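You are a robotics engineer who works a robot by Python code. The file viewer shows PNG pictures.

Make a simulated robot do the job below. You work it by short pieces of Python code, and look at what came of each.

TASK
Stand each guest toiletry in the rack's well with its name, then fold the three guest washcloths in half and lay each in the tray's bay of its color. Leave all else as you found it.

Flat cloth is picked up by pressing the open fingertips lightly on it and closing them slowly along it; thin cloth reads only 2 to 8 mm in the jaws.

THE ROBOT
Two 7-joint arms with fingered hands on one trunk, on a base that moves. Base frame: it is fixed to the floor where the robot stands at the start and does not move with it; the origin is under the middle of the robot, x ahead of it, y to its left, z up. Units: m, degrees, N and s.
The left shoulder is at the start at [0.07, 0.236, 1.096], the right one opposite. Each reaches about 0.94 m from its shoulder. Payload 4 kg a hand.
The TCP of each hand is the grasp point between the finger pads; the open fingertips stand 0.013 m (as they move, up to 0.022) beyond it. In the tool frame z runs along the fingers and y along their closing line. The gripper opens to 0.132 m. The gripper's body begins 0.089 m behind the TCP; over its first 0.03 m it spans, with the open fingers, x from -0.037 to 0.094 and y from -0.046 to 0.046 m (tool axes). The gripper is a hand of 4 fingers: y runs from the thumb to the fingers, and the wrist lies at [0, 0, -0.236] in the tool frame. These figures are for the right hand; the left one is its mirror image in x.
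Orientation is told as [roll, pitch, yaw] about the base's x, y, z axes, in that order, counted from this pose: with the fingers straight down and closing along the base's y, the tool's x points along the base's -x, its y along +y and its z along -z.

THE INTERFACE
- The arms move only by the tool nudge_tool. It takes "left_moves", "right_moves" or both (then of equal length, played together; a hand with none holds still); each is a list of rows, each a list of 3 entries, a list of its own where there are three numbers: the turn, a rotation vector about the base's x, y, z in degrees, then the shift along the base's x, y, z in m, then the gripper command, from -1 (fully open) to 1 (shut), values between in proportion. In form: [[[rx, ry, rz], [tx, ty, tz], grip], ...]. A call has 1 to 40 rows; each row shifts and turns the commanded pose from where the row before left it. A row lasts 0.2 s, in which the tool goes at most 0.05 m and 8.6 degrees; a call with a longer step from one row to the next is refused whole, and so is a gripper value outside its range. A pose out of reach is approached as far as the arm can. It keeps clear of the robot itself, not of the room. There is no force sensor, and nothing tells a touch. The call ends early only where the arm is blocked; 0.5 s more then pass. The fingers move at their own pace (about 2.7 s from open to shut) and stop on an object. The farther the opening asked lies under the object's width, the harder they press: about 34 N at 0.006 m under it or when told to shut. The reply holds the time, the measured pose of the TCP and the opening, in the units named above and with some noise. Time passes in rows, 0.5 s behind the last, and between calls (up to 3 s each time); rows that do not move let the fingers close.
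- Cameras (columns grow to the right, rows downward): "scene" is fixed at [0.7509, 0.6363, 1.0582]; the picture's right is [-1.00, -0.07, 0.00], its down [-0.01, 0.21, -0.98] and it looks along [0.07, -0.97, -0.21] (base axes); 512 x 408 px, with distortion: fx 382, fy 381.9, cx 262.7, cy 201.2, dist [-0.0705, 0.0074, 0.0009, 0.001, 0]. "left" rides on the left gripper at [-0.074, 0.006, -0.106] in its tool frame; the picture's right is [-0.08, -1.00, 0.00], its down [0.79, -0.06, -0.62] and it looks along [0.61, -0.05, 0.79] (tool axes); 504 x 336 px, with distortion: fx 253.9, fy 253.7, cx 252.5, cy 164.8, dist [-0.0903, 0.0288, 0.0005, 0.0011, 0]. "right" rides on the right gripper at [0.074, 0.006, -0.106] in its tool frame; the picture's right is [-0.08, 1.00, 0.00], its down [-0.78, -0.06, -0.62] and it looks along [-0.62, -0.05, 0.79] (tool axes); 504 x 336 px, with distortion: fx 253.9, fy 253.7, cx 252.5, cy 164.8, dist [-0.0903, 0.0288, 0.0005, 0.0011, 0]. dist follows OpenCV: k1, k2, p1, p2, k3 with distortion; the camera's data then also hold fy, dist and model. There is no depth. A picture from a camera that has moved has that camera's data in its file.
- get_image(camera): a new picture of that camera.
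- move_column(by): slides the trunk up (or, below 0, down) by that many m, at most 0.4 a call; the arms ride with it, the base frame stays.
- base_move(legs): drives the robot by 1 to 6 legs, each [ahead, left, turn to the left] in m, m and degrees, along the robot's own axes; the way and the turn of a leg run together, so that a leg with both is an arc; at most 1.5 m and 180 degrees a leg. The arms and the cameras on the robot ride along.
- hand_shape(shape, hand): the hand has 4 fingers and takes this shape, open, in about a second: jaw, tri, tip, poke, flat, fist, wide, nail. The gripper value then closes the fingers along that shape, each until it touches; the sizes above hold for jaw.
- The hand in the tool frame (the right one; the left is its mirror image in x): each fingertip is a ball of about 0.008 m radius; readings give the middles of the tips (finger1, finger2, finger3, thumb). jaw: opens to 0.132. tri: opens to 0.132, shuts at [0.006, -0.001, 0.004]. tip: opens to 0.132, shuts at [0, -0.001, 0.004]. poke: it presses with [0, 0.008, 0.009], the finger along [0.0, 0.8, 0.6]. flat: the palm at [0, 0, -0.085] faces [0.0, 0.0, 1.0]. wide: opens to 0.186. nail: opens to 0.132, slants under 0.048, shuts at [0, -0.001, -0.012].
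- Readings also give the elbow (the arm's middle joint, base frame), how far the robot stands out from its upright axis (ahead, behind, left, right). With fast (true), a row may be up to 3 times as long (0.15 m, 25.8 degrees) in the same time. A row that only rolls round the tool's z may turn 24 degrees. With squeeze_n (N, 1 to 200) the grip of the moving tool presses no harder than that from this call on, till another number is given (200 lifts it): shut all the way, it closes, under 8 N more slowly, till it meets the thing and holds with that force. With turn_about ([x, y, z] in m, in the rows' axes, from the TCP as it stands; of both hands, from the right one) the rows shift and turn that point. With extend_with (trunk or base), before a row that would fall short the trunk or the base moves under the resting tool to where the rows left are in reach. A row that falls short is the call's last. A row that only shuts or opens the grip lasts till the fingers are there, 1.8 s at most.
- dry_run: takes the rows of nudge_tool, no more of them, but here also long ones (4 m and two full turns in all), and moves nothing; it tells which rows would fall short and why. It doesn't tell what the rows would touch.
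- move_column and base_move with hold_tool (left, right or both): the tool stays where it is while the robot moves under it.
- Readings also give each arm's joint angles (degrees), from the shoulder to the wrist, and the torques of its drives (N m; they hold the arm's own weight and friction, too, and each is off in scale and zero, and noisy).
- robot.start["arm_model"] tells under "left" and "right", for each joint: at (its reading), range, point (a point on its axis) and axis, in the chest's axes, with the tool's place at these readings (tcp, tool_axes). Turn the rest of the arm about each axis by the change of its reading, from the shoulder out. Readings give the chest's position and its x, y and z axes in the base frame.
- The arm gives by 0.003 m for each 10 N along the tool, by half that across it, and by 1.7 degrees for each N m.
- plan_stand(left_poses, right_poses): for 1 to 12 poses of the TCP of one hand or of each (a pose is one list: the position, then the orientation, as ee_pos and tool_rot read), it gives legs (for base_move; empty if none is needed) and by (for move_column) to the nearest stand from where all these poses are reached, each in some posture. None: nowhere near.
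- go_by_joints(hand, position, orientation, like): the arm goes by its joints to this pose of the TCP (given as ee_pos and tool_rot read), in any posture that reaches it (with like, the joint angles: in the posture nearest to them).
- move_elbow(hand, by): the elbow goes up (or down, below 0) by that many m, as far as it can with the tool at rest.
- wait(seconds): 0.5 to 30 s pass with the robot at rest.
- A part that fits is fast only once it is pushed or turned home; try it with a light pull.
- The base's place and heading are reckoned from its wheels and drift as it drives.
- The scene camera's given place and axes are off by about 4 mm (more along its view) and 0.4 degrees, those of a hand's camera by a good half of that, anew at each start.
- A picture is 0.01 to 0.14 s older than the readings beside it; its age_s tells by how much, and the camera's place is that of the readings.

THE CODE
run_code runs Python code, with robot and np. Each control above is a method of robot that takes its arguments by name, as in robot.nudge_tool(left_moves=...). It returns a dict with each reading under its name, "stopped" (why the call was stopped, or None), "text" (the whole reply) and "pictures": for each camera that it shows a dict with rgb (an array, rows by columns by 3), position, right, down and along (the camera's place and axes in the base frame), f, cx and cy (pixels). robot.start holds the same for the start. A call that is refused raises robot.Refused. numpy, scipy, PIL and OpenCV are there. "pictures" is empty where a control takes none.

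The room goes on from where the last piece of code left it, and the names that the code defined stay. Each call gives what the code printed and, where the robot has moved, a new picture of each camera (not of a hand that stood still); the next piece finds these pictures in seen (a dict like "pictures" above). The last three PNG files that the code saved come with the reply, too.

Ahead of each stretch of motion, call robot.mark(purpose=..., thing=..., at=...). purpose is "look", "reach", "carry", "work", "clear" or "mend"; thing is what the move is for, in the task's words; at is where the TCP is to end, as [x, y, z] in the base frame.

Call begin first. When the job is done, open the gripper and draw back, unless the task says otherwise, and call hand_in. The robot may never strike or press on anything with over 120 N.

Request:
begin()

```text
The code runs in /workdir/runs/start0.
time_s: 0.0
left_ee_pos: [0.5148, -0.0627, 1.0012]
left_tool_rot: [0.1, 0.1, 0.0]
left_grip_width: 0.1316
left_shape: jaw
left_fingertips: [[-0.0222, 0.0736, 0.0057], [0.0008, 0.0744, 0.0055], [0.0225, 0.0744, 0.0046], [-0.0005, -0.0759, 0.0037]]
left_joint angles: [128.1, -3.5, -106.0, 74.8, -83.6, 41.2, -104.9]
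left_joint torques: [18.18, 6.16, 3.9, -5.41, -0.07, -0.22, 0.28]
left_elbow: [0.3478, 0.1838, 1.3011]
right_ee_pos: [0.3974, -0.567, 1.0244]
right_tool_rot: [0.1, 0.1, 0.1]
right_grip_width: 0.1321
right_shape: jaw
right_fingertips: [[0.0231, 0.0737, 0.0047], [0.0, 0.074, 0.0048], [-0.0231, 0.0746, 0.0047], [0.0008, -0.0752, 0.0039]]
right_joint angles: [-1.6, 131.5, -1.2, 93.1, -83.9, 41.2, 5.6]
right_joint torques: [9.39, 15.91, 5.25, -4.98, 0.09, 0.02, 0.06]
right_elbow: [0.1066, -0.4954, 1.325]
trunk travel left (down, up): [-0.575, 0.365]
robot x, y, heading: [-0.0003, 0.0005, -0.1]
stands out: [0.615, 0.288, 0.294, 0.653]
chest position: [0.0037, -0.0022, 1.0947]
chest axes: [[1.0, 0.0, -0.003], [0.0, 1.0, 0.0021], [0.003, -0.0021, 1.0]]
at 0 s; pictures: scene, right, left
```

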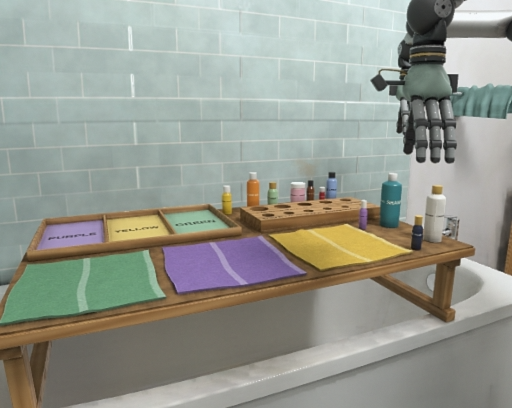

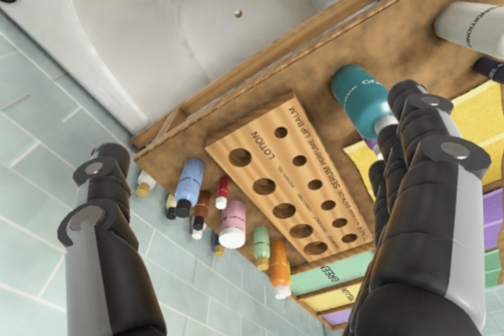

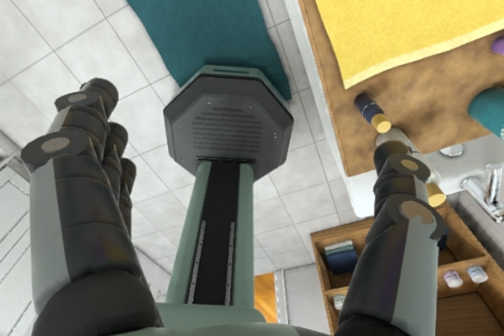

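```python
import numpy as np, cv2
from PIL import Image
print(robot.start.keys())
for k,v in robot.start['pictures'].items():
    print(k,{a:(b if a!='rgb' else b.shape) for a,b in v.items()})
print(robot.start['arm_model'])
def save(p,name,s=3,box=None):
    im=p['rgb'] if isinstance(p,dict) else p
    im=Image.fromarray(np.asarray(im).astype(np.uint8))
    if box: im=im.crop(box)
    im=im.resize((int(im.width*s),int(im.height*s)),Image.LANCZOS); im.save(name)
P0=robot.start['pictures']
save(P0['scene'],'scene.png',3)
save(P0['right'],'right.png',3)
save(P0['left'],'left.png',3)
```

```text
dict_keys(['stopped', 'text', 'time_s', 'left_ee_pos', 'left_tool_rot', 'left_grip_width', 'left_shape', 'left_fingertips', 'left_joint angles', 'left_joint torques', 'left_elbow', 'right_ee_pos', 'right_tool_rot', 'right_grip_width', 'right_shape', 'right_fingertips', 'right_joint angles', 'right_joint torques', 'right_elbow', 'trunk travel left (down, up)', 'robot x, y, heading', 'stands out', 'chest position', 'chest axes', 'pictures', 'arm_model'])
scene {'position': array([0.7509, 0.6363, 1.0582]), 'right': array([-0.9976, -0.0694,  0.    ]), 'down': array([-0.0148,  0.2124, -0.9771]), 'along': array([ 0.0678, -0.9747, -0.2129]), 'f': 382.0, 'cx': 262.7, 'cy': 201.2, 'fy': 381.9, 'dist': array([-0.0705,  0.0074,  0.0009,  0.001 ,  0.    ]), 'model': 'radial', 'age_s': 0.101, 'rgb': (408, 512, 3)}
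right {'position': array([ 0.325 , -0.5614,  1.1314]), 'right': array([ 0.0775,  0.997 , -0.001 ]), 'down': array([ 0.7854, -0.0605,  0.616 ]), 'along': array([ 0.614 , -0.0485, -0.7877]), 'f': 253.9, 'cx': 252.5, 'cy': 164.8, 'fy': 253.7, 'dist': array([-0.0903,  0.0288,  0.0005,  0.0011,  0.    ]), 'model': 'radial', 'age_s': 0.037, 'rgb': (336, 504, 3)}
left {'position': array([ 0.5876, -0.0575,  1.1076]), 'right': array([ 0.0765, -0.9971, -0.0016]), 'down': array([-0.7842, -0.0611,  0.6175]), 'along': array([-0.6159, -0.046 , -0.7865]), 'f': 253.9, 'cx': 252.5, 'cy': 164.8, 'fy': 253.7, 'dist': array([-0.0903,  0.0288,  0.0005,  0.0011,  0.    ]), 'model': 'radial', 'age_s': 0.051, 'rgb': (336, 504, 3)}
{'left': {'at': [128.07, -3.47, -105.96, 74.76, -83.65, 41.22, -104.89], 'range': [[-66.0, 170.0], [-23.0, 147.0], [-147.0, 147.0], [2.0, 144.0], [-84.0, 84.0], [-115.0, 115.0], [-172.0, 172.0]], 'point': [[0.0668, 0.1646, 0.0001], [0.0668, 0.2378, 0.0], [0.1484, 0.2317, 0.0644], [0.343, 0.1871, 0.2068], [0.4571, -0.0707, 0.2055], [0.5073, -0.0576, 0.1467], [0.5076, -0.0577, 0.0917]], 'axis': [[0.0, -1.0, 0.0021], [-0.619, 0.0017, 0.7854], [-0.784, 0.0592, -0.618], [0.6082, 0.2728, -0.7454], [-0.7237, -0.1953, -0.6619], [-0.2569, 0.9664, -0.0043], [-0.005, 0.0031, 1.0]], 'slides': [False, False, False, False, False, False, False], 'tcp': [0.5085, -0.0583, -0.0896], 'tool_axes': [[-1.0, 0.0001, -0.005], [0.0001, 1.0, -0.0031], [0.005, -0.0031, -1.0]]}, 'right': {'at': [-1.56, 131.51, -1.21, 93.1, -83.85, 41.15, 5.61], 'range': [[-66.0, 170.0], [-23.0, 147.0], [-147.0, 147.0], [2.0, 144.0], [-84.0, 84.0], [-115.0, 115.0], [-172.0, 172.0]], 'point': [[0.0667, -0.1599, 0.0008], [0.0667, -0.2332, 0.001], [0.0684, -0.3111, 0.0702], [0.1037, -0.4932, 0.2304], [0.3852, -0.5093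, 0.2299], [0.3905, -0.5609, 0.171], [0.3907, -0.5611, 0.116]], 'axis': [[0.0, -1.0, 0.0021], [-0.9997, 0.0001, 0.0243], [0.0161, -0.7474, 0.6641], [0.0393, 0.6642, 0.7465], [0.07, -0.7471, 0.661], [0.9953, 0.0972, 0.0045], [0.0049, -0.0035, -1.0]], 'slides': [False, False, False, False, False, False, False], 'tcp': [0.3916, -0.5618, -0.0653], 'tool_axes': [[-1.0, 0.0005, -0.0049], [0.0005, 1.0, -0.0035], [0.0049, -0.0035, -1.0]]}}
at 0 s; pictures: scene.png, right.png, left.png
```

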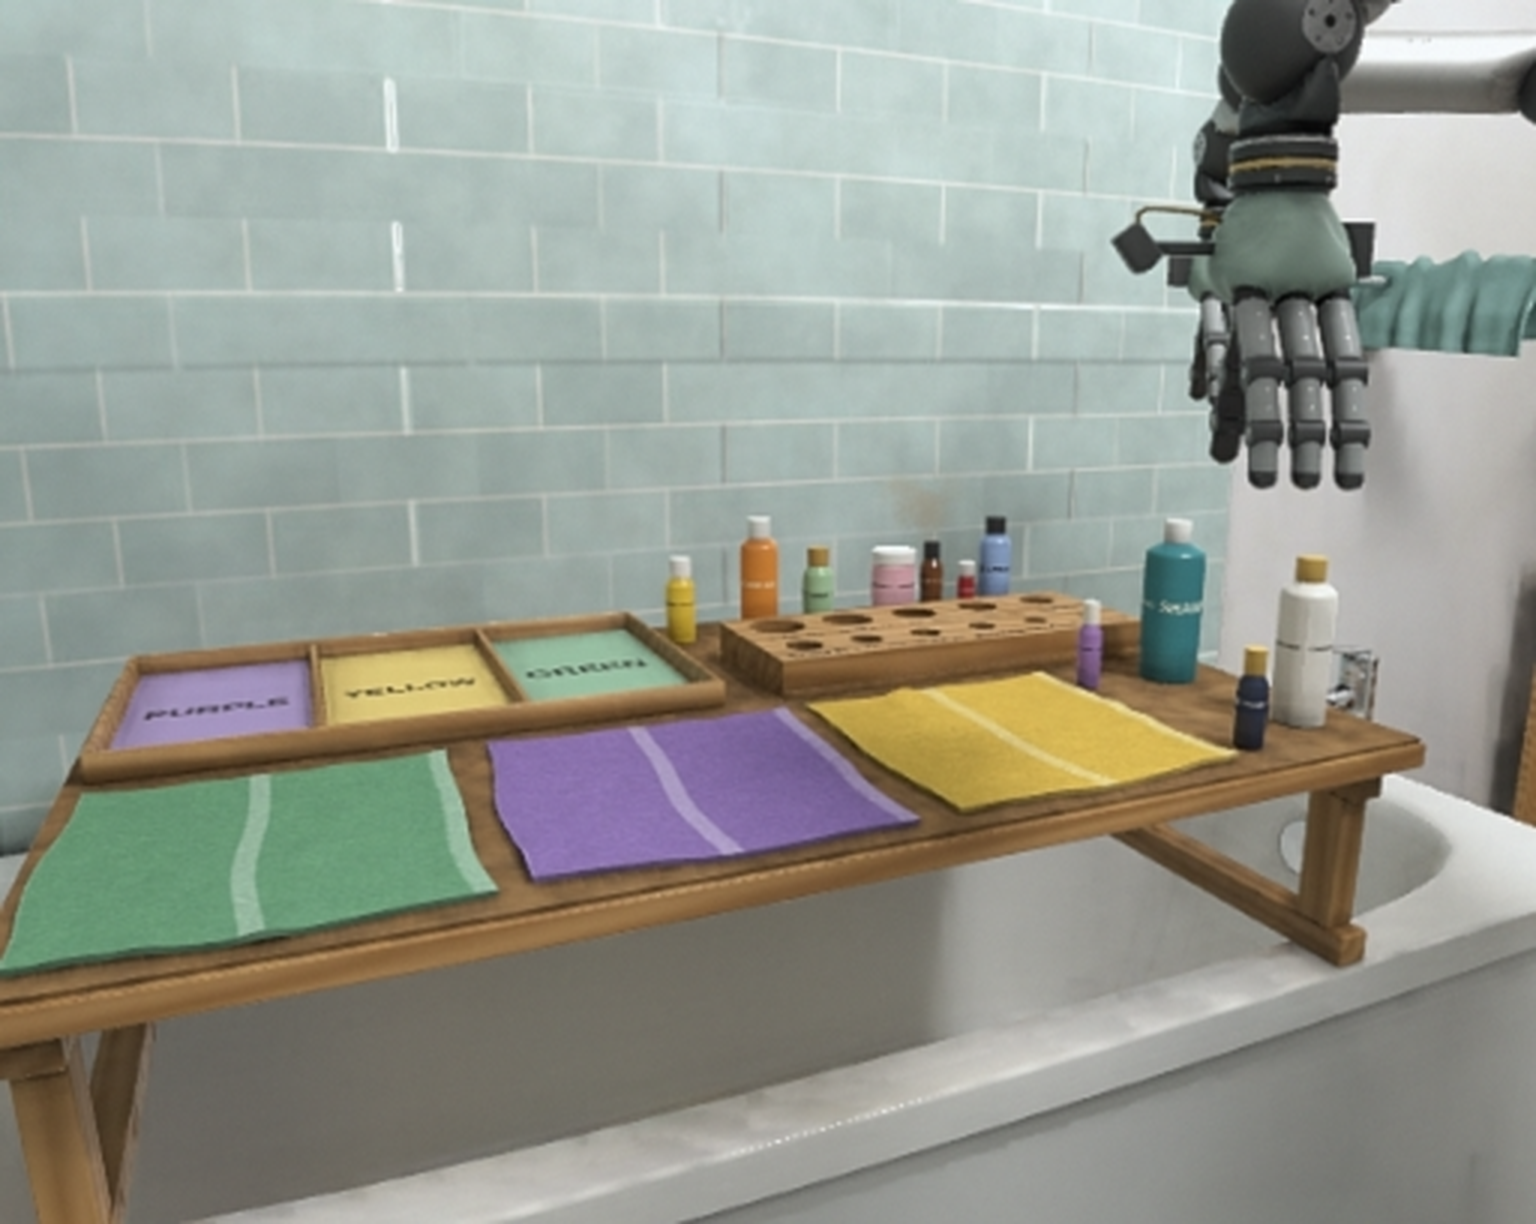

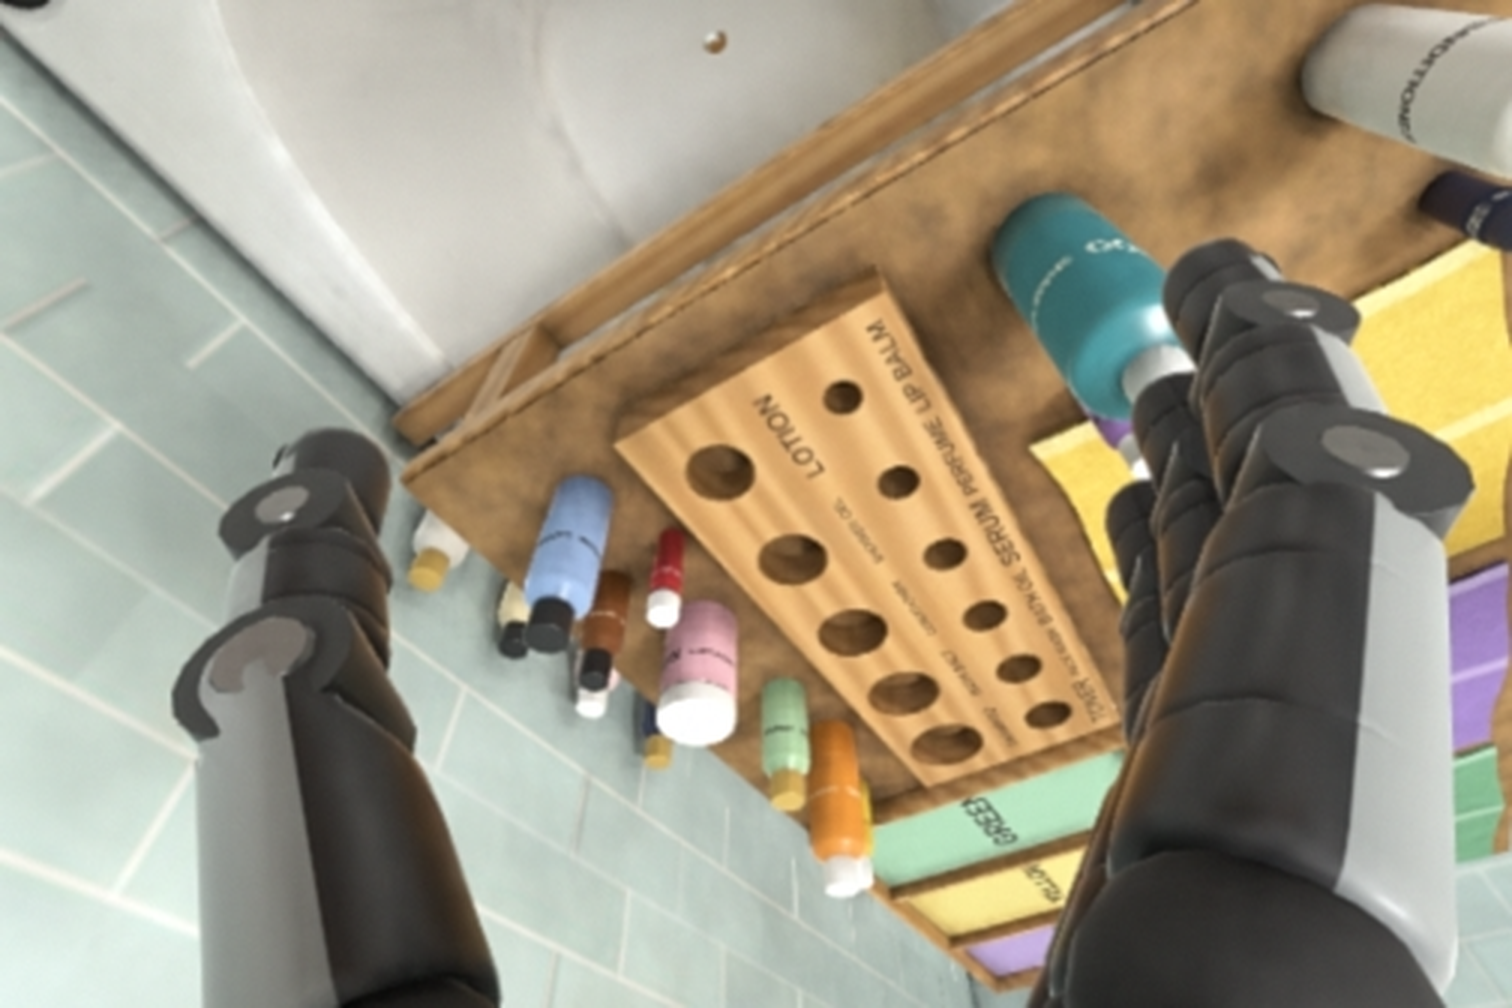

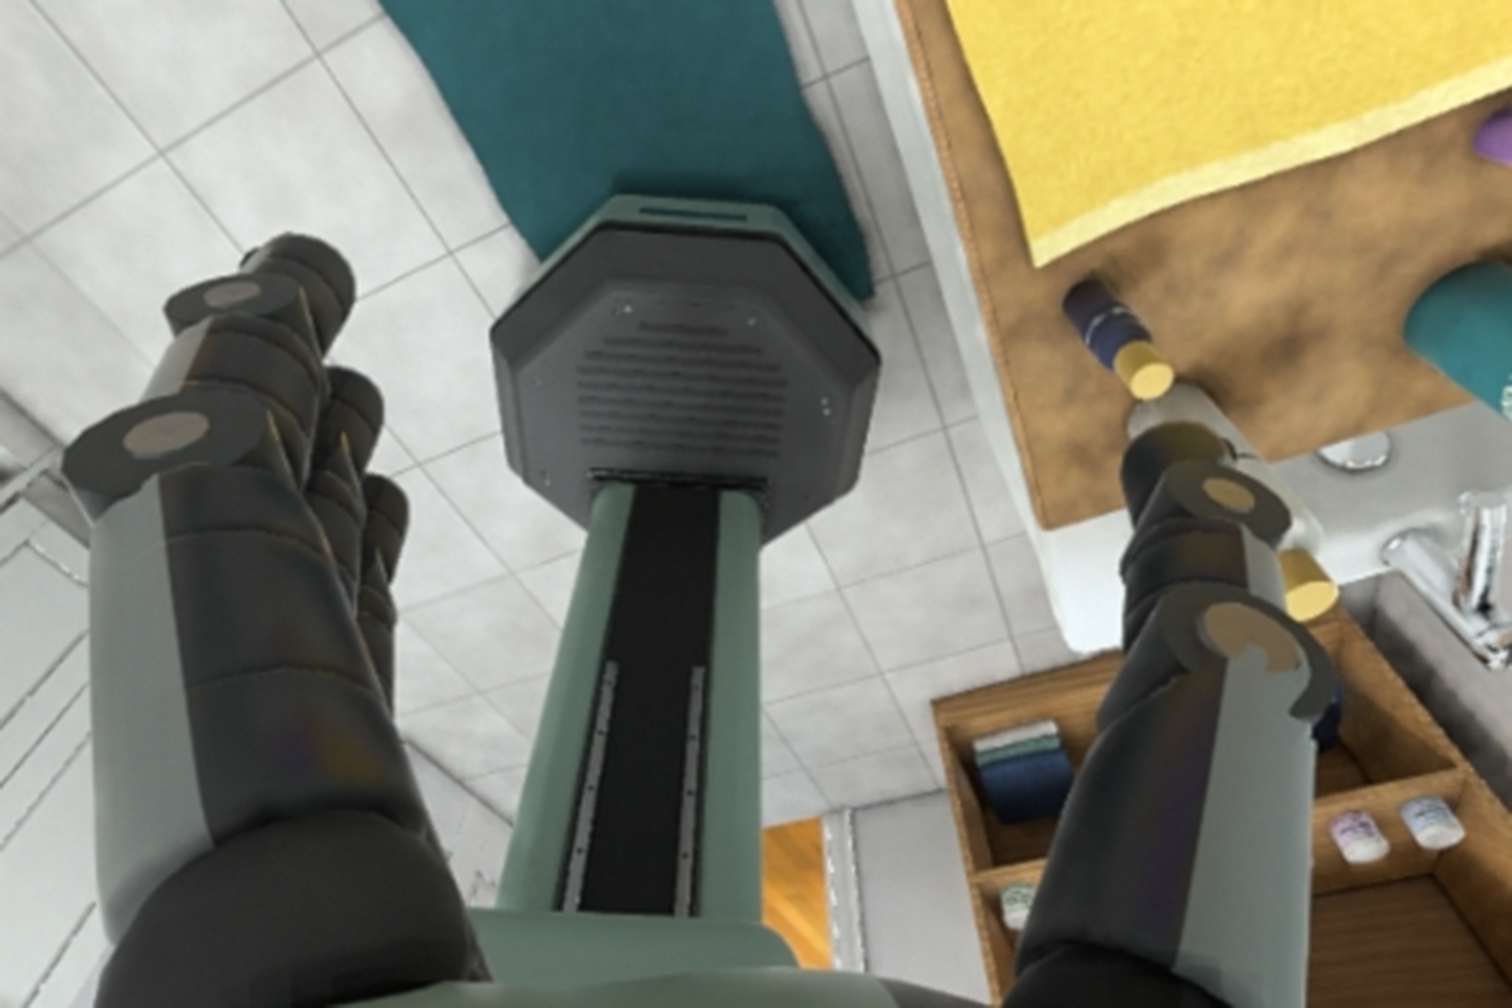

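```python
def grab(cam,n=8):
    ims=[]
    for i in range(n):
        r=robot.get_image(camera=cam)
        p=r['pictures'][cam]
        ims.append(p['rgb'].astype(np.float32))
    q=dict(p); q['rgb']=np.clip(np.mean(ims,0),0,255).round().astype(np.uint8); q['rgbf']=np.mean(ims,0)
    return q
S0=grab('scene',10); R0=grab('right',10); L0=grab('left',6)
print(robot.get_image(camera='scene')['text'])
save(S0,'a.png',7,(210,160,460,260))
im=Image.fromarray(R0['rgb']).crop((160,70,400,310)).resize((1440,1440),Image.LANCZOS).rotate(-120,Image.BICUBIC); im.save('b.png')
```

```text
taken
at 0 s; pictures: a.png, b.png
```

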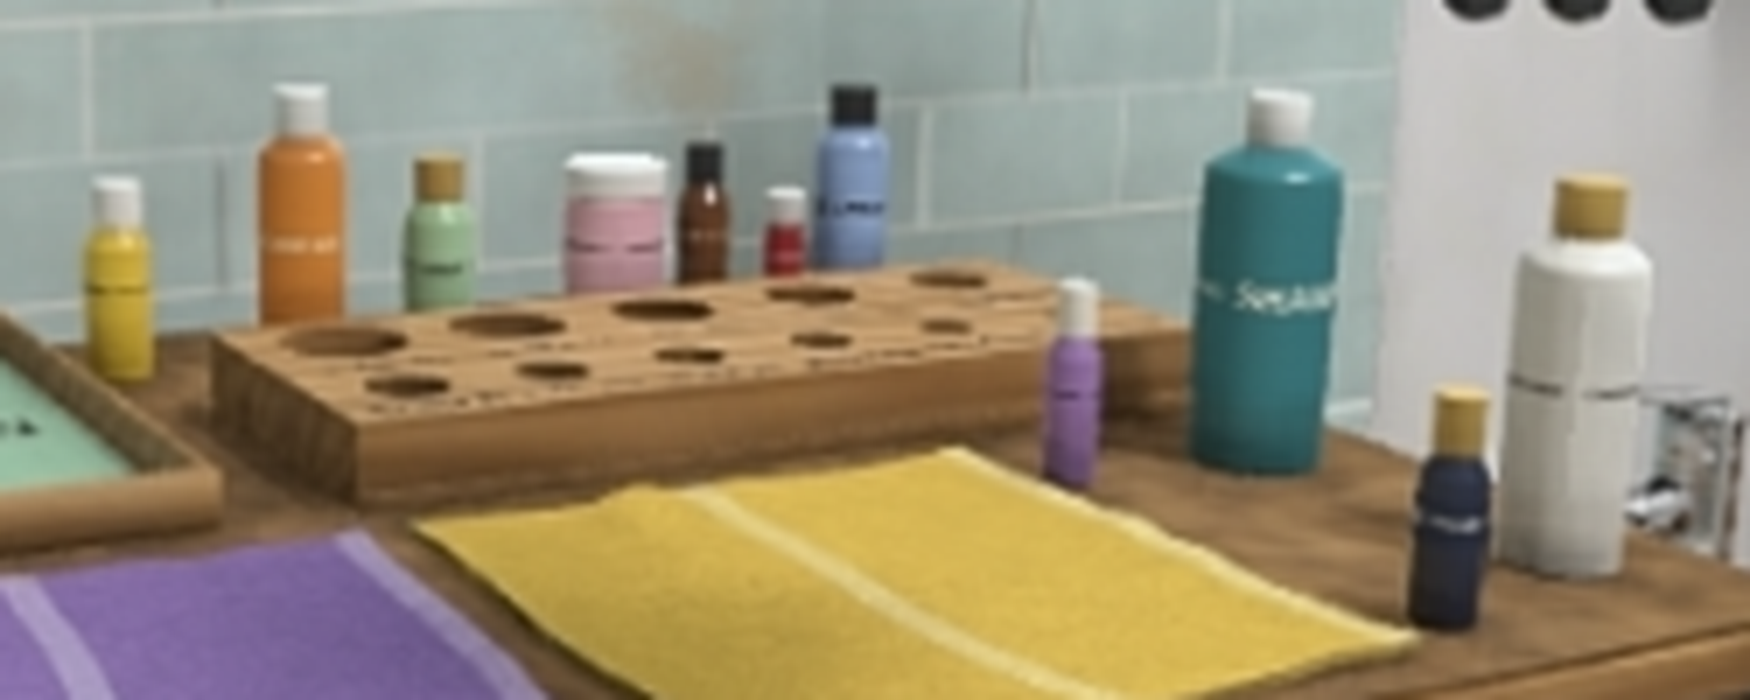

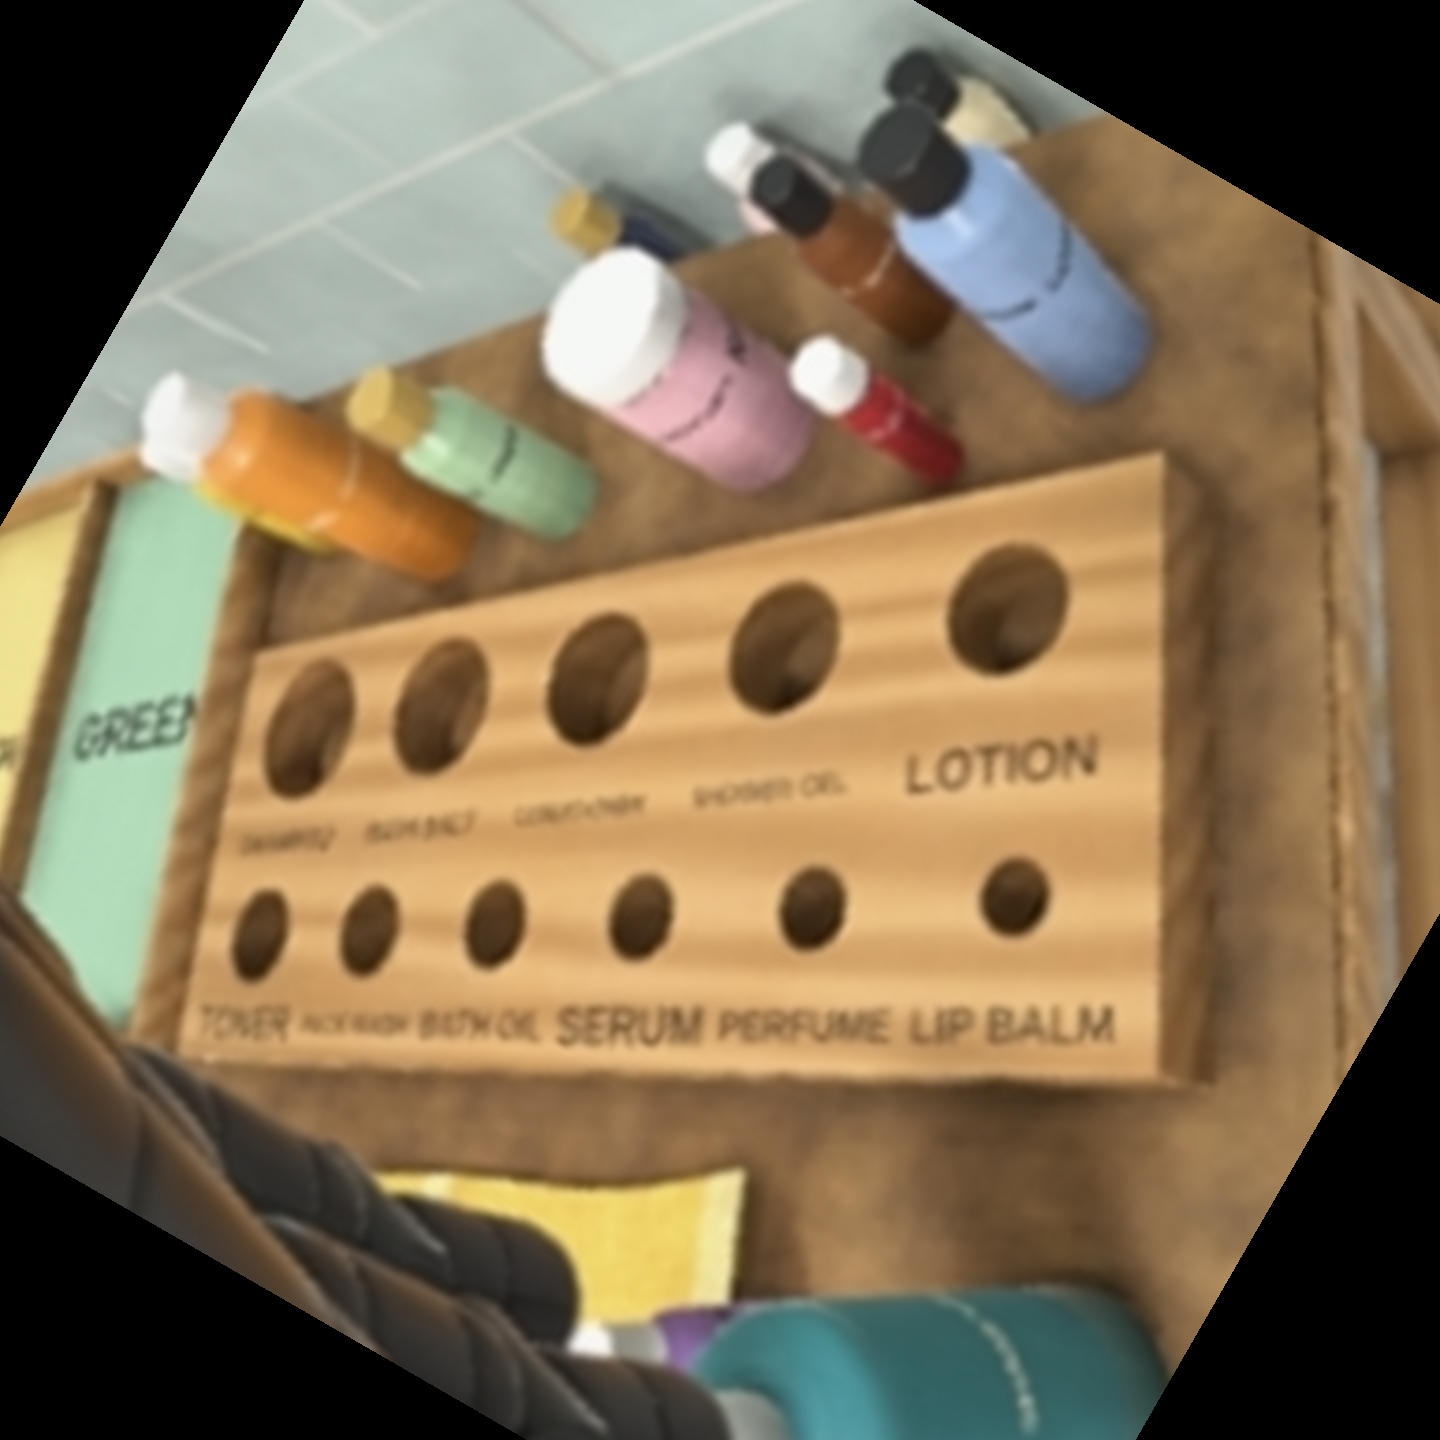

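```python
from scipy.spatial.transform import Rotation as Rot
from scipy.optimize import least_squares
def KD(p): return np.array([[p['f'],0,p['cx']],[0,p['fy'],p['cy']],[0,0,1.]]),np.array(p['dist'],float)
def Rc(p): return np.array([p['right'],p['down'],p['along']],float).T
def ray(p,uv):
    K,D=KD(p); x=cv2.undistortPointsIter(np.array(uv,float).reshape(-1,1,2),K,D,None,None,(3,50,1e-10)).reshape(-1,2)
    d=np.c_[x,np.ones(len(x))]@Rc(p).T
    d/=np.linalg.norm(d,axis=1)[:,None]
    return d[0] if np.ndim(uv)==1 else d
def proj(p,X):
    X=np.array(X,float); one=X.ndim==1
    K,D=KD(p); Xc=(X.reshape(-1,3)-p['position'])@Rc(p)
    uv=cv2.projectPoints(Xc,np.zeros(3),np.zeros(3),K,D)[0].reshape(-1,2)
    return uv[0] if one else uv
def onz(p,uv,z):
    d=ray(p,uv); o=np.array(p['position'])
    if d.ndim==1: return o+d*(z-o[2])/d[2]
    return o+d*((z-o[2])/d[:,2])[:,None]
def tri(*obs):
    A=np.zeros((3,3));b=np.zeros(3)
    for p,uv in obs:
        d=ray(p,uv); M=np.eye(3)-np.outer(d,d); w=1
        A+=M; b+=M@p['position']
    X=np.linalg.solve(A,b)
    X=least_squares(lambda X:np.concatenate([proj(p,X)-uv for p,uv in obs]),X).x
    return X,[np.round(proj(p,X)-uv,1) for p,uv in obs]
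np.set_printoptions(precision=4,suppress=True,linewidth=150)
def u3(x,y): return np.array([(x+.5)/3-.5,(y+.5)/3-.5])
def u7(x,y): return np.array([(x+.5)/7-.5+210,(y+.5)/7-.5+160])
wl={'SHAMPOO':(u7(344,341),u3(946,742)),'BATH SALT':(u7(506,325),u3(904,692)),'COND':(u7(662,310),u3(852,632)),'GEL':(u7(810,295),u3(792,559)),'LOTION':(u7(948,279),u3(720,472)),
'TONER':(u7(407,386),u3(1048,714)),'FACE':(u7(552,370),u3(1019,668)),'OIL':(u7(690,355),u3(985,615)),'SERUM':(u7(821,340),u3(944,553)),'PERF':(u7(944,327),u3(898,482))}
for k,(a,b) in wl.items(): print(k,*tri((S0,a),(R0,b)))
print('rack corners',tri((S0,u7(214,333)),(R0,u3(930,787))),tri((S0,u7(358,425)),(R0,u3(1118,722))))
caps={'orange':(u7(301,87),u3(843,882)),'green':(u7(440,158),u3(789,797)),'pink':(u7(617,158),u3(697,718)),'brown':(u7(706,145),u3(594,679)),'red':(u7(786,190),u3(662,615)),'blue':(u7(854,88),u3(547,635))}
for k,(a,b) in caps.items(): print(k,*tri((S0,a),(R0,b)))
print('navy',tri((S0,u7(1463,391)),(L0,u3(1152,379))))
print('white',tri((S0,u7(1592,178)),(L0,u3(1312,598))))
print('yellow cloth corner',tri((S0,u7(1418,636)),(L0,u3(1036,266))),tri((S0,u7(958,450)),(R0,u3(1030,445))))
print('table corner',tri((S0,u3(1422,742)),(L0,u3(1043,529))))
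```

```text
SHAMPOO [ 0.8377 -0.4581  0.7958] [array([0.4, 0.6]), array([-0.1,  0.5])]
BATH SALT [ 0.7706 -0.4933  0.7966] [array([0.2, 0.3]), array([-0. ,  0.2])]
COND [ 0.7028 -0.5301  0.7971] [array([-0., -0.]), array([ 0., -0.])]
GEL [ 0.6345 -0.5658  0.7975] [array([-0.2, -0.2]), array([ 0. , -0.1])]
LOTION [ 0.5669 -0.6015  0.7983] [array([-0.1, -0.1]), array([ 0. , -0.1])]
TONER [ 0.8075 -0.3852  0.7963] [array([0.2, 0.3]), array([-0. ,  0.3])]
FACE [ 0.7507 -0.4148  0.7967] [array([0.1, 0.2]), array([-0. ,  0.1])]
OIL [ 0.6941 -0.4447  0.797 ] [array([0., 0.]), array([-0.,  0.])]
SERUM [ 0.6374 -0.4753  0.7972] [array([0., 0.]), array([-0.,  0.])]
PERF [ 0.5819 -0.5047  0.7972] [array([-0.1, -0.1]), array([ 0. , -0.1])]
rack corners (array([ 0.8951, -0.4666,  0.7981]), [array([-0., -0.]), array([ 0., -0.])]) (array([ 0.8233, -0.3293,  0.7959]), [array([0., 0.]), array([-0.,  0.])])
orange [ 0.863  -0.5445  0.8891] [array([0.6, 1.3]), array([-0.1,  0.9])]
green [ 0.8032 -0.5781  0.8549] [array([0.2, 0.4]), array([-0. ,  0.3])]
pink [ 0.7204 -0.631   0.8467] [array([0.4, 0.5]), array([-0. ,  0.3])]
brown [ 0.6766 -0.6866  0.8469] [array([-0.1, -0.1]), array([ 0. , -0.1])]
red [ 0.6401 -0.6414  0.8324] [array([-0.1, -0.1]), array([ 0. , -0.1])]
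blue [ 0.6044 -0.69    0.8762] [array([-0.2, -0.2]), array([ 0. , -0.1])]
navy (array([ 0.4519, -0.2268,  0.842 ]), [array([ 0.3, -0.1]), array([ 0.1, -0.1])])
white (array([ 0.3908, -0.2959,  0.9013]), [array([-0.2,  0.1]), array([-0. ,  0.1])])
yellow cloth corner (array([ 0.4682, -0.1955,  0.7684]), [array([ 1. , -0.2]), array([ 0.2, -0.6])]) (array([ 0.5858, -0.4223,  0.7646]), [array([0., 0.]), array([-0.,  0.])])
table corner (array([ 0.3036, -0.2522,  0.7598]), [array([ 0.3, -0.2]), array([ 0.1, -0.3])])
at 0 s; pictures: none, as the robot has not moved
```

```python
TH=np.radians(-62.0)
Av=np.array([np.cos(TH),np.sin(TH),0]); Lv=np.array([-np.sin(TH),np.cos(TH),0]); Zv=np.array([0,0,1.])
RT=np.c_[Av,Lv,Zv]
def T2B(p): return np.array(p,float)@RT.T
def B2T(p): return np.array(p,float)@RT
def ortho(p,z,ar=(0.25,1.0),lr=(0.05,1.35),res=0.001,grid=0.05,name=None):
    a=np.arange(ar[1],ar[0],-res); l=np.arange(lr[1],lr[0],-res)
    LL,AA=np.meshgrid(l,a)
    X=T2B(np.c_[AA.ravel(),LL.ravel(),np.full(AA.size,z)])
    Xc=(X-p['position'])@Rc(p)
    x=Xc[:,0]/Xc[:,2];y=Xc[:,1]/Xc[:,2];r2=x*x+y*y;k1,k2,p1,p2,k3=p['dist']
    rad=1+k1*r2+k2*r2*r2
    xd=x*rad+2*p1*x*y+p2*(r2+2*x*x);yd=y*rad+p1*(r2+2*y*y)+2*p2*x*y
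    u=xd*p['f']+p['cx'];v=yd*p['fy']+p['cy']
    bad=(Xc[:,2]<0.01)|(r2>2.5);u[bad]=-10;v[bad]=-10
    im=cv2.remap(np.ascontiguousarray(p['rgb']),u.reshape(AA.shape).astype(np.float32),v.reshape(AA.shape).astype(np.float32),cv2.INTER_CUBIC)
    if grid:
        ov=im.copy()
        for g in np.arange(np.ceil(ar[0]/grid)*grid,ar[1],grid):
            yy=int(round((ar[1]-g)/res)); cv2.line(ov,(0,yy),(im.shape[1],yy),(255,0,0),1); cv2.putText(im,'%.2f'%g,(2,yy-2),0,0.45,(255,255,255),1);cv2.putText(ov,'%.2f'%g,(2,yy-2),0,0.45,(255,255,255),1)
        for g in np.arange(np.ceil(lr[0]/grid)*grid,lr[1],grid):
            xx=int(round((lr[1]-g)/res)); cv2.line(ov,(xx,0),(xx,im.shape[0]),(255,0,0),1); cv2.putText(im,'%.2f'%g,(xx+2,12),0,0.45,(255,255,255),1);cv2.putText(ov,'%.2f'%g,(xx+2,12),0,0.45,(255,255,255),1)
        im=cv2.addWeighted(im,0.65,ov,0.35,0)
    if name: Image.fromarray(im).save(name)
    return im
ortho(S0,0.762,(0.25,1.05),(0.05,1.4),0.0008,name='a.png');ortho(R0,0.762,(0.25,1.05),(0.05,1.4),0.0008,name='b.png');ortho(L0,0.762,(0.2,0.7),(0.05,0.7),0.0008,name='c.png')
W0={k:B2T(tri((S0,a),(R0,b))[0]) for k,(a,b) in wl.items()}
C0={k:B2T(tri((S0,a),(R0,b))[0]) for k,(a,b) in caps.items()}
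for k in W0: print(k,W0[k])
for k in C0: print(k,C0[k])
```

```text
SHAMPOO [0.7978 0.5246 0.7958]
BATH SALT [0.7973 0.4488 0.7966]
COND [0.798  0.3717 0.7971]
GEL [0.7974 0.2946 0.7975]
LOTION [0.7972 0.2182 0.7983]
TONER [0.7192 0.5322 0.7963]
FACE [0.7187 0.4681 0.7967]
OIL [0.7185 0.4041 0.797 ]
SERUM [0.719  0.3397 0.7972]
PERF [0.7188 0.2769 0.7972]
orange [0.8859 0.5063 0.8891]
green [0.8876 0.4378 0.8549]
pink [0.8953 0.3398 0.8467]
brown [0.9239 0.2751 0.8469]
red [0.8669 0.2641 0.8324]
blue [0.893  0.2097 0.8762]
at 0 s; pictures: a.png, b.png, c.png
```

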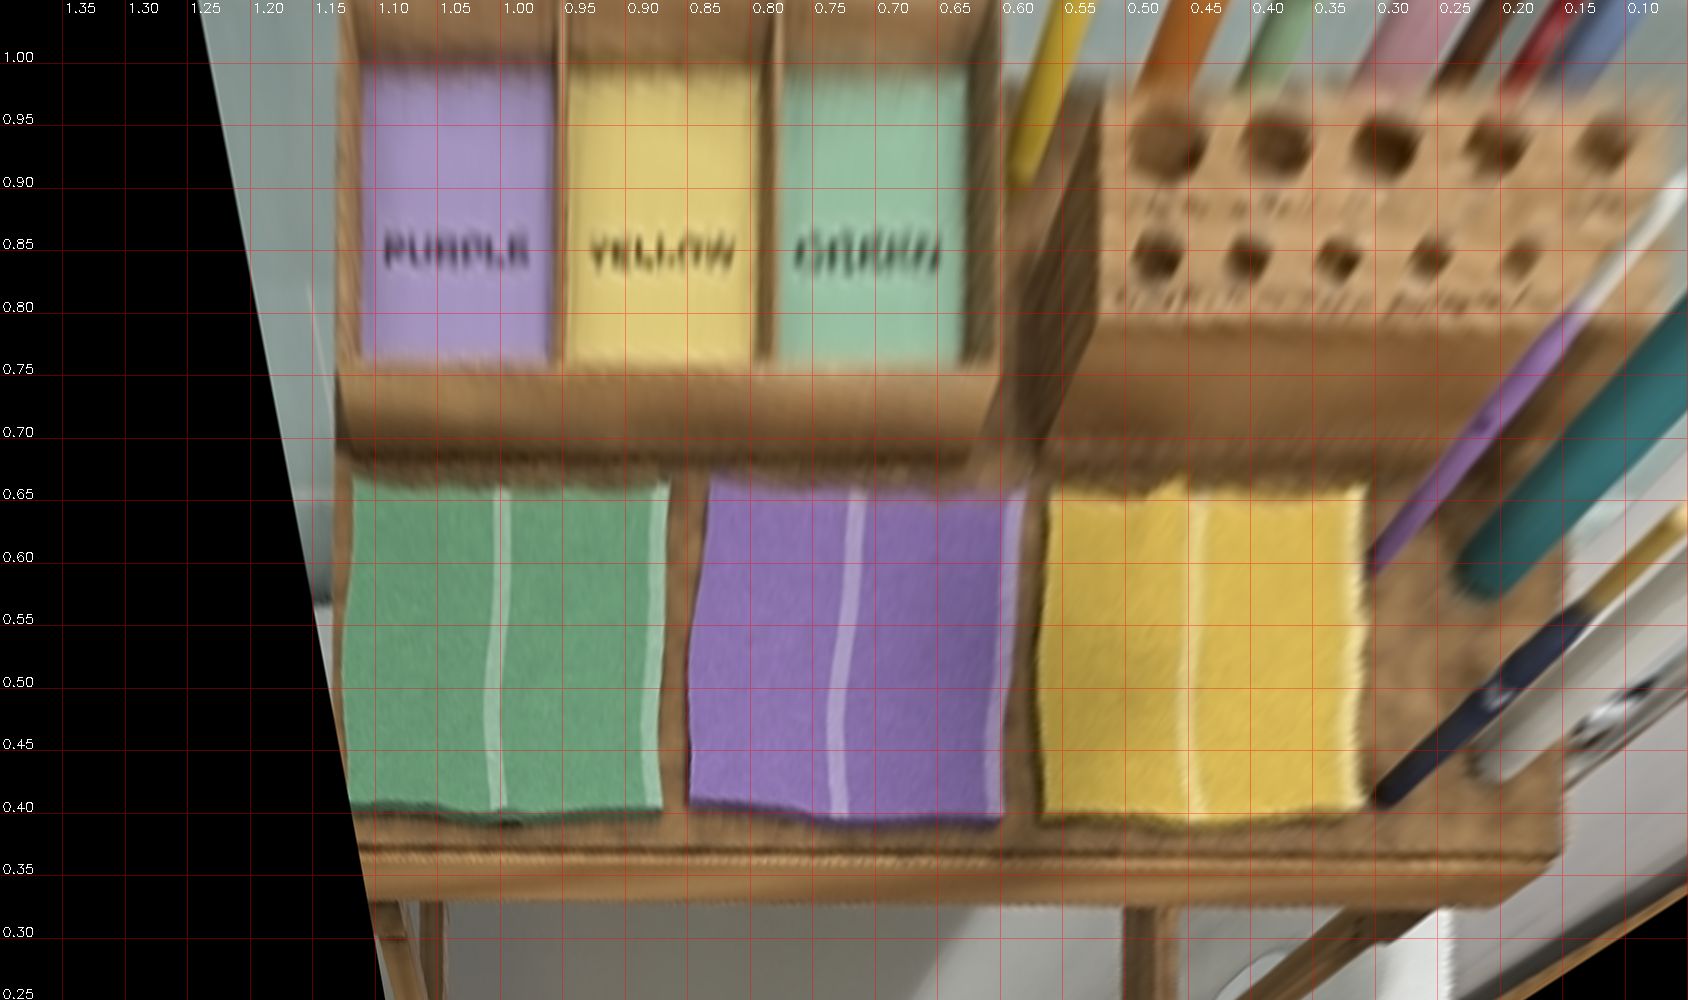

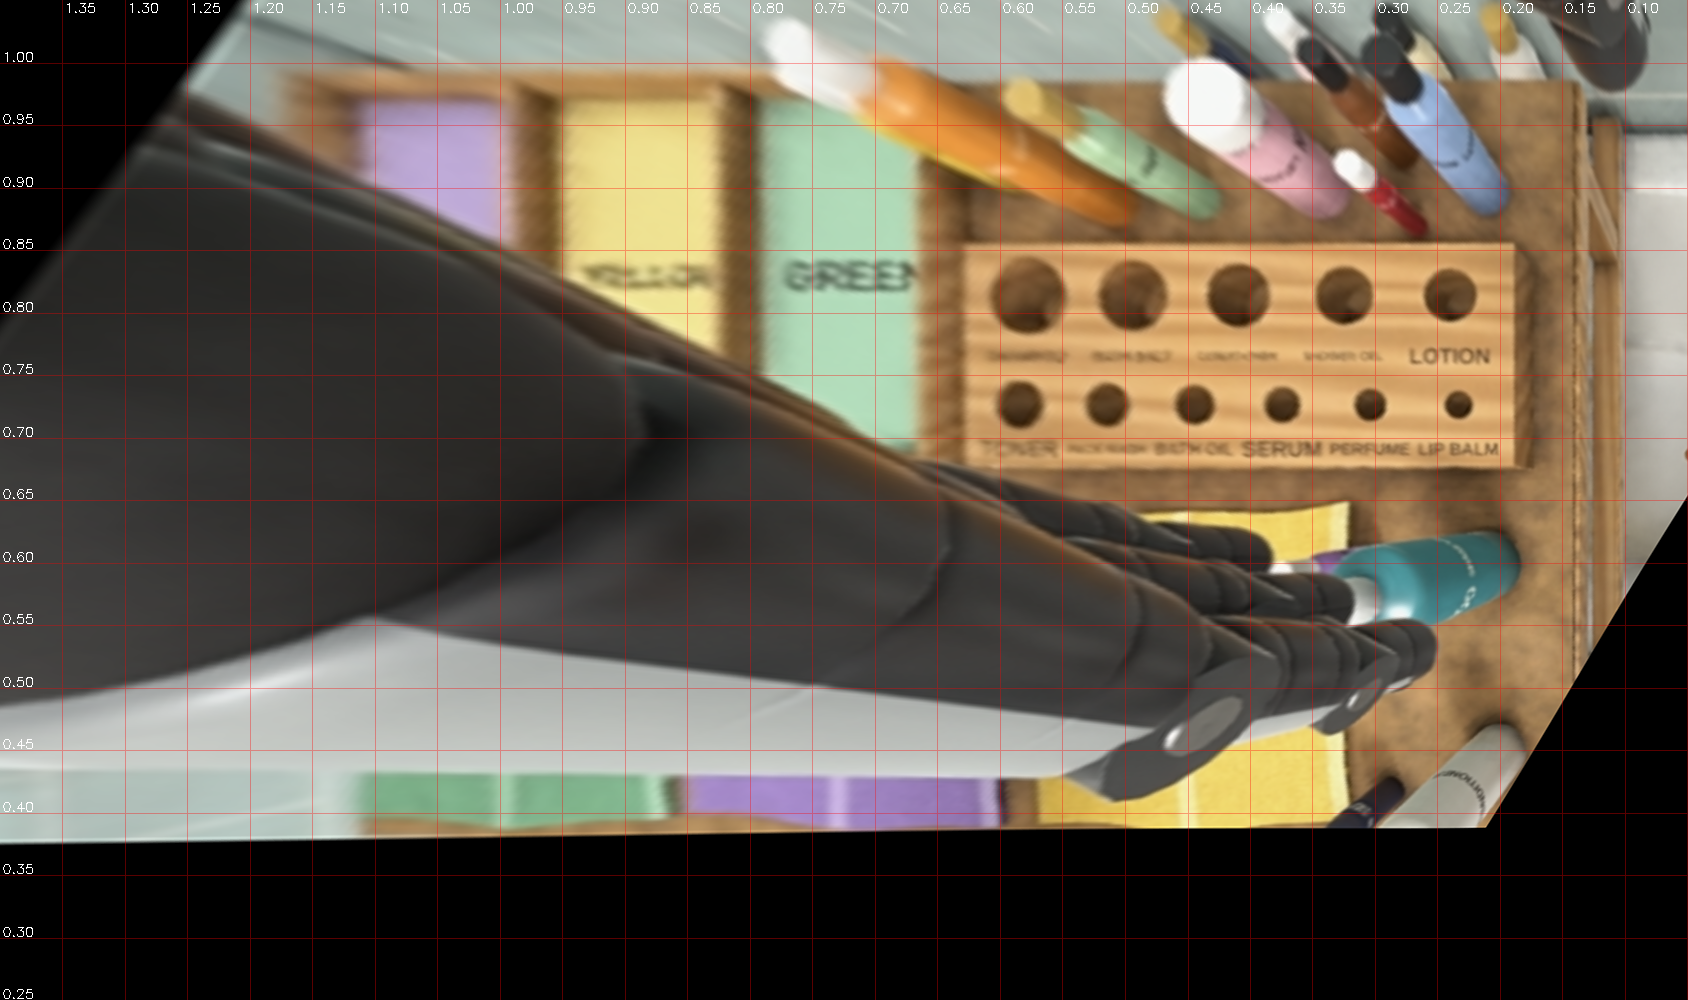

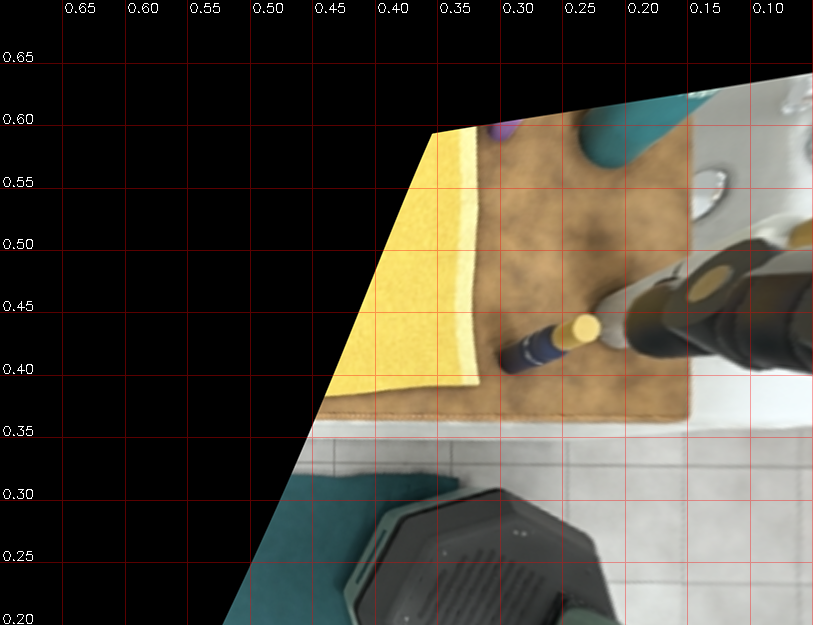

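```python
# tub front at floor from left cam
for uv in [(852,0),(900,140),(945,290),(1000,460),(1068,648)]:
    print('tub edge', [B2T(onz(L0,u3(*uv),z)).round(3) for z in (0.0,0.55)])
for uv in [(617,195),(770,203),(880,355),(860,485),(490,335),(505,470)]:
    print('base', [B2T(onz(L0,u3(*uv),z)).round(3) for z in (0.1,0.2,0.3)], onz(L0,u3(*uv),0.2))
# tub rim in the scene cam: leg foot
for z in (0.5,0.55,0.6): print(z,B2T(onz(S0,u3(1352,965),z)),B2T(onz(S0,u3(1200,1080),z)),B2T(onz(S0,u3(560,1215),z)))
for z in (0.5,0.55,0.6): print('wall/rim',z,B2T(onz(R0,u3(20,45),z)),B2T(onz(R0,u3(390,400),z)), 'foot',B2T(onz(R0,u3(415,445),z)))
print(robot.plan_stand(right_poses=[list(T2B([0.924,0.275,0.82]))+[0,0,28],list(T2B([0.90,0.585,0.82]))+[0,0,28],list(T2B([0.413,0.293,0.82]))+[0,0,28],list(T2B([0.797,0.525,0.98]))+[0,0,28]])['text'])
AM=robot.start['arm_model']
def fk(side,q,allpts=False):
    m=AM[side]; R=np.eye(3); t=np.zeros(3); pts=[]
    for i in range(7):
        p=np.array(m['point'][i]); ax=np.array(m['axis'][i]); ax=ax/np.linalg.norm(ax)
        pts.append(R@p+t)
        Ri=Rot.from_rotvec(ax*np.radians(q[i]-m['at'][i])).as_matrix()
        t=R@(p-Ri@p)+t; R=R@Ri
    P=R@np.array(m['tcp'])+t; RR=R@np.array(m['tool_axes']).T
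    return (P,RR,np.array(pts)) if allpts else (P,RR)
for q in ([0,0,0,2,0,0,0],[90,0,0,2,0,0,0],[0,90,0,2,0,0,0]):
    print(fk('right',q,True))
```

```text
tub edge [array([0.4  , 0.373, 0.   ]), array([0.364, 0.432, 0.55 ])]
tub edge [array([0.404, 0.188, 0.   ]), array([0.365, 0.339, 0.55 ])]
tub edge [array([ 0.401, -0.05 ,  0.   ]), array([0.364, 0.219, 0.55 ])]
tub edge [array([ 0.407, -0.403,  0.   ]), array([0.367, 0.041, 0.55 ])]
tub edge [array([ 0.437, -0.978,  0.   ]), array([ 0.382, -0.248,  0.55 ])]
base [array([0.039, 0.297, 0.1  ]), array([0.067, 0.316, 0.2  ]), array([0.096, 0.336, 0.3  ])] [0.311  0.0893 0.2   ]
base [array([0.216, 0.207, 0.1  ]), array([0.227, 0.235, 0.2  ]), array([0.238, 0.263, 0.3  ])] [ 0.3143 -0.0905  0.2   ]
base [array([ 0.278, -0.063,  0.1  ]), array([ 0.283, -0.008,  0.2  ]), array([0.288, 0.047, 0.3  ])] [ 0.1262 -0.2533  0.2   ]
base [array([ 0.172, -0.28 ,  0.1  ]), array([ 0.187, -0.203,  0.2  ]), array([ 0.203, -0.127,  0.3  ])] [-0.0915 -0.2609  0.2   ]
base [array([-0.233,  0.198,  0.1  ]), array([-0.177,  0.228,  0.2  ]), array([-0.122,  0.257,  0.3  ])] [0.1178 0.2632 0.2   ]
base [array([-0.356, -0.015,  0.1  ]), array([-0.288,  0.035,  0.2  ]), array([-0.22 ,  0.085,  0.3  ])] [-0.1044  0.2706  0.2   ]
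0.5 [0.4532 0.0842 0.5   ] [0.3802 0.3423 0.5   ] [0.4424 0.8393 0.5   ]
0.55 [0.3939 0.1628 0.55  ] [0.3274 0.3978 0.55  ] [0.384  0.8503 0.55  ]
0.6 [0.3345 0.2414 0.6   ] [0.2746 0.4533 0.6   ] [0.3256 0.8612 0.6   ]
wall/rim 0.5 [ 1.1541 -0.2271  0.5   ] [1.1548 0.146  0.5   ] foot [1.1745 0.1967 0.5   ]
wall/rim 0.55 [ 1.114  -0.2073  0.55  ] [1.1147 0.1363 0.55  ] foot [1.1328 0.183  0.55  ]
wall/rim 0.6 [ 1.074  -0.1875  0.6   ] [1.0746 0.1266 0.6   ] foot [1.0911 0.1693 0.6   ]
legs: [[0.45, 0.15, 0.0], [0.0, 0.0, 30.0]]
by: 0.0
(array([ 0.0902, -0.2351, -0.9419]), array([[ 0.0001,  0.9993,  0.0378],
       [ 1.    ,  0.    , -0.0021],
       [-0.0021,  0.0378, -0.9993]]), array([[ 0.0667, -0.1599,  0.0008],
       [ 0.0667, -0.2332,  0.001 ],
       [ 0.067 , -0.2334, -0.1032],
       [ 0.0992, -0.234 , -0.3462],
       [ 0.0784, -0.2346, -0.6274],
       [ 0.0813, -0.2347, -0.7058],
       [ 0.0834, -0.2348, -0.7608]]))
(array([ 1.0096, -0.2331,  0.0244]), array([[-0.    , -0.0378,  0.9993],
       [ 1.    ,  0.002 ,  0.0001],
       [-0.002 ,  0.9993,  0.0378]]), array([[ 0.0667, -0.1599,  0.0008],
       [ 0.0667, -0.2332,  0.001 ],
       [ 0.1709, -0.2332,  0.0013],
       [ 0.4138, -0.2332,  0.0334],
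       [ 0.695 , -0.2332,  0.0126],
       [ 0.7735, -0.2332,  0.0156],
       [ 0.8284, -0.2331,  0.0177]]))
(array([ 0.0874, -1.1762,  0.003 ]), array([[ 0.003 ,  0.9994,  0.0348],
       [-0.0021,  0.0348, -0.9994],
       [-1.    ,  0.0029,  0.0022]]), array([[ 0.0667, -0.1599,  0.0008],
       [ 0.0667, -0.2332,  0.001 ],
       [ 0.0667, -0.3374,  0.0012],
       [ 0.0981, -0.5805,  0.0018],
       [ 0.0765, -0.8616,  0.0024],
       [ 0.0792, -0.94  ,  0.0025],
       [ 0.0811, -0.995 ,  0.0026]]))
at 0 s; pictures: scene
```

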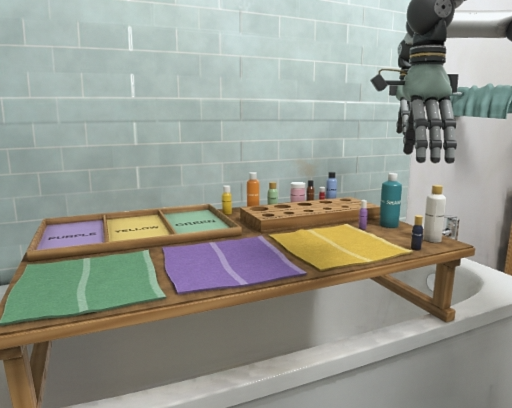

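```python
R_DOWN=np.diag([-1.,1,-1])
def rpy2R(rpy): return Rot.from_euler('xyz',rpy,degrees=True).as_matrix()@R_DOWN
def R2rpy(R): return Rot.from_matrix(R@R_DOWN.T).as_euler('xyz',degrees=True)
st=robot.start
Rt=rpy2R(st['right_tool_rot']); Pt=np.array(st['right_ee_pos'])
print(Rt.T@(R0['position']-Pt), Rt.T@Rc(R0))
pc=dict(R0); pc['position']=Rt.T@(R0['position']-Pt); M=Rt.T@Rc(R0); pc['right'],pc['down'],pc['along']=M.T
def onx(p,uv,x):
    d=ray(p,uv);o=p['position'];return o+d*(x-o[0])/d[0]
for n,uv,x in [('f1 dip',(1290,303),0.033),('f1 pip',(1365,448),0.035),('f1 tip',(1222,290),0.023),('th dip',(282,503),0.011),('th pip',(260,652),0.012),('th tip',(335,480),0.0),('th inner',(415,740),0.0),('th outer',(175,700),0.012),('f outer',(1472,490),0.035),('th base in',(495,990),0),('th base out',(205,990),0.01)]:
    print(n,onx(pc,u3(*uv),x))
im=ortho(R0,0.797,(0.65,0.87),(0.15,0.60),0.00025,grid=0.01,name='a.png')
save(S0,'b.png',8,(360,30,480,180))
```

```text
[ 0.0726  0.0059 -0.1069] [[-0.0792 -0.7842 -0.6153]
 [ 0.9969 -0.0608 -0.0509]
 [ 0.0026 -0.6175  0.7865]]
f1 dip [ 0.033   0.0646 -0.026 ]
f1 pip [ 0.035   0.0528 -0.0574]
f1 tip [0.023  0.072  0.0001]
th dip [ 0.011  -0.0692 -0.023 ]
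th pip [ 0.012  -0.0559 -0.0526]
th tip [ 0.     -0.0754 -0.0022]
th inner [ 0.     -0.0403 -0.0565]
th outer [ 0.012  -0.0626 -0.0591]
f outer [ 0.035   0.0573 -0.0635]
th base in [ 0.     -0.0235 -0.0831]
th base out [ 0.01   -0.0436 -0.0866]
at 0 s; pictures: a.png, b.png
```

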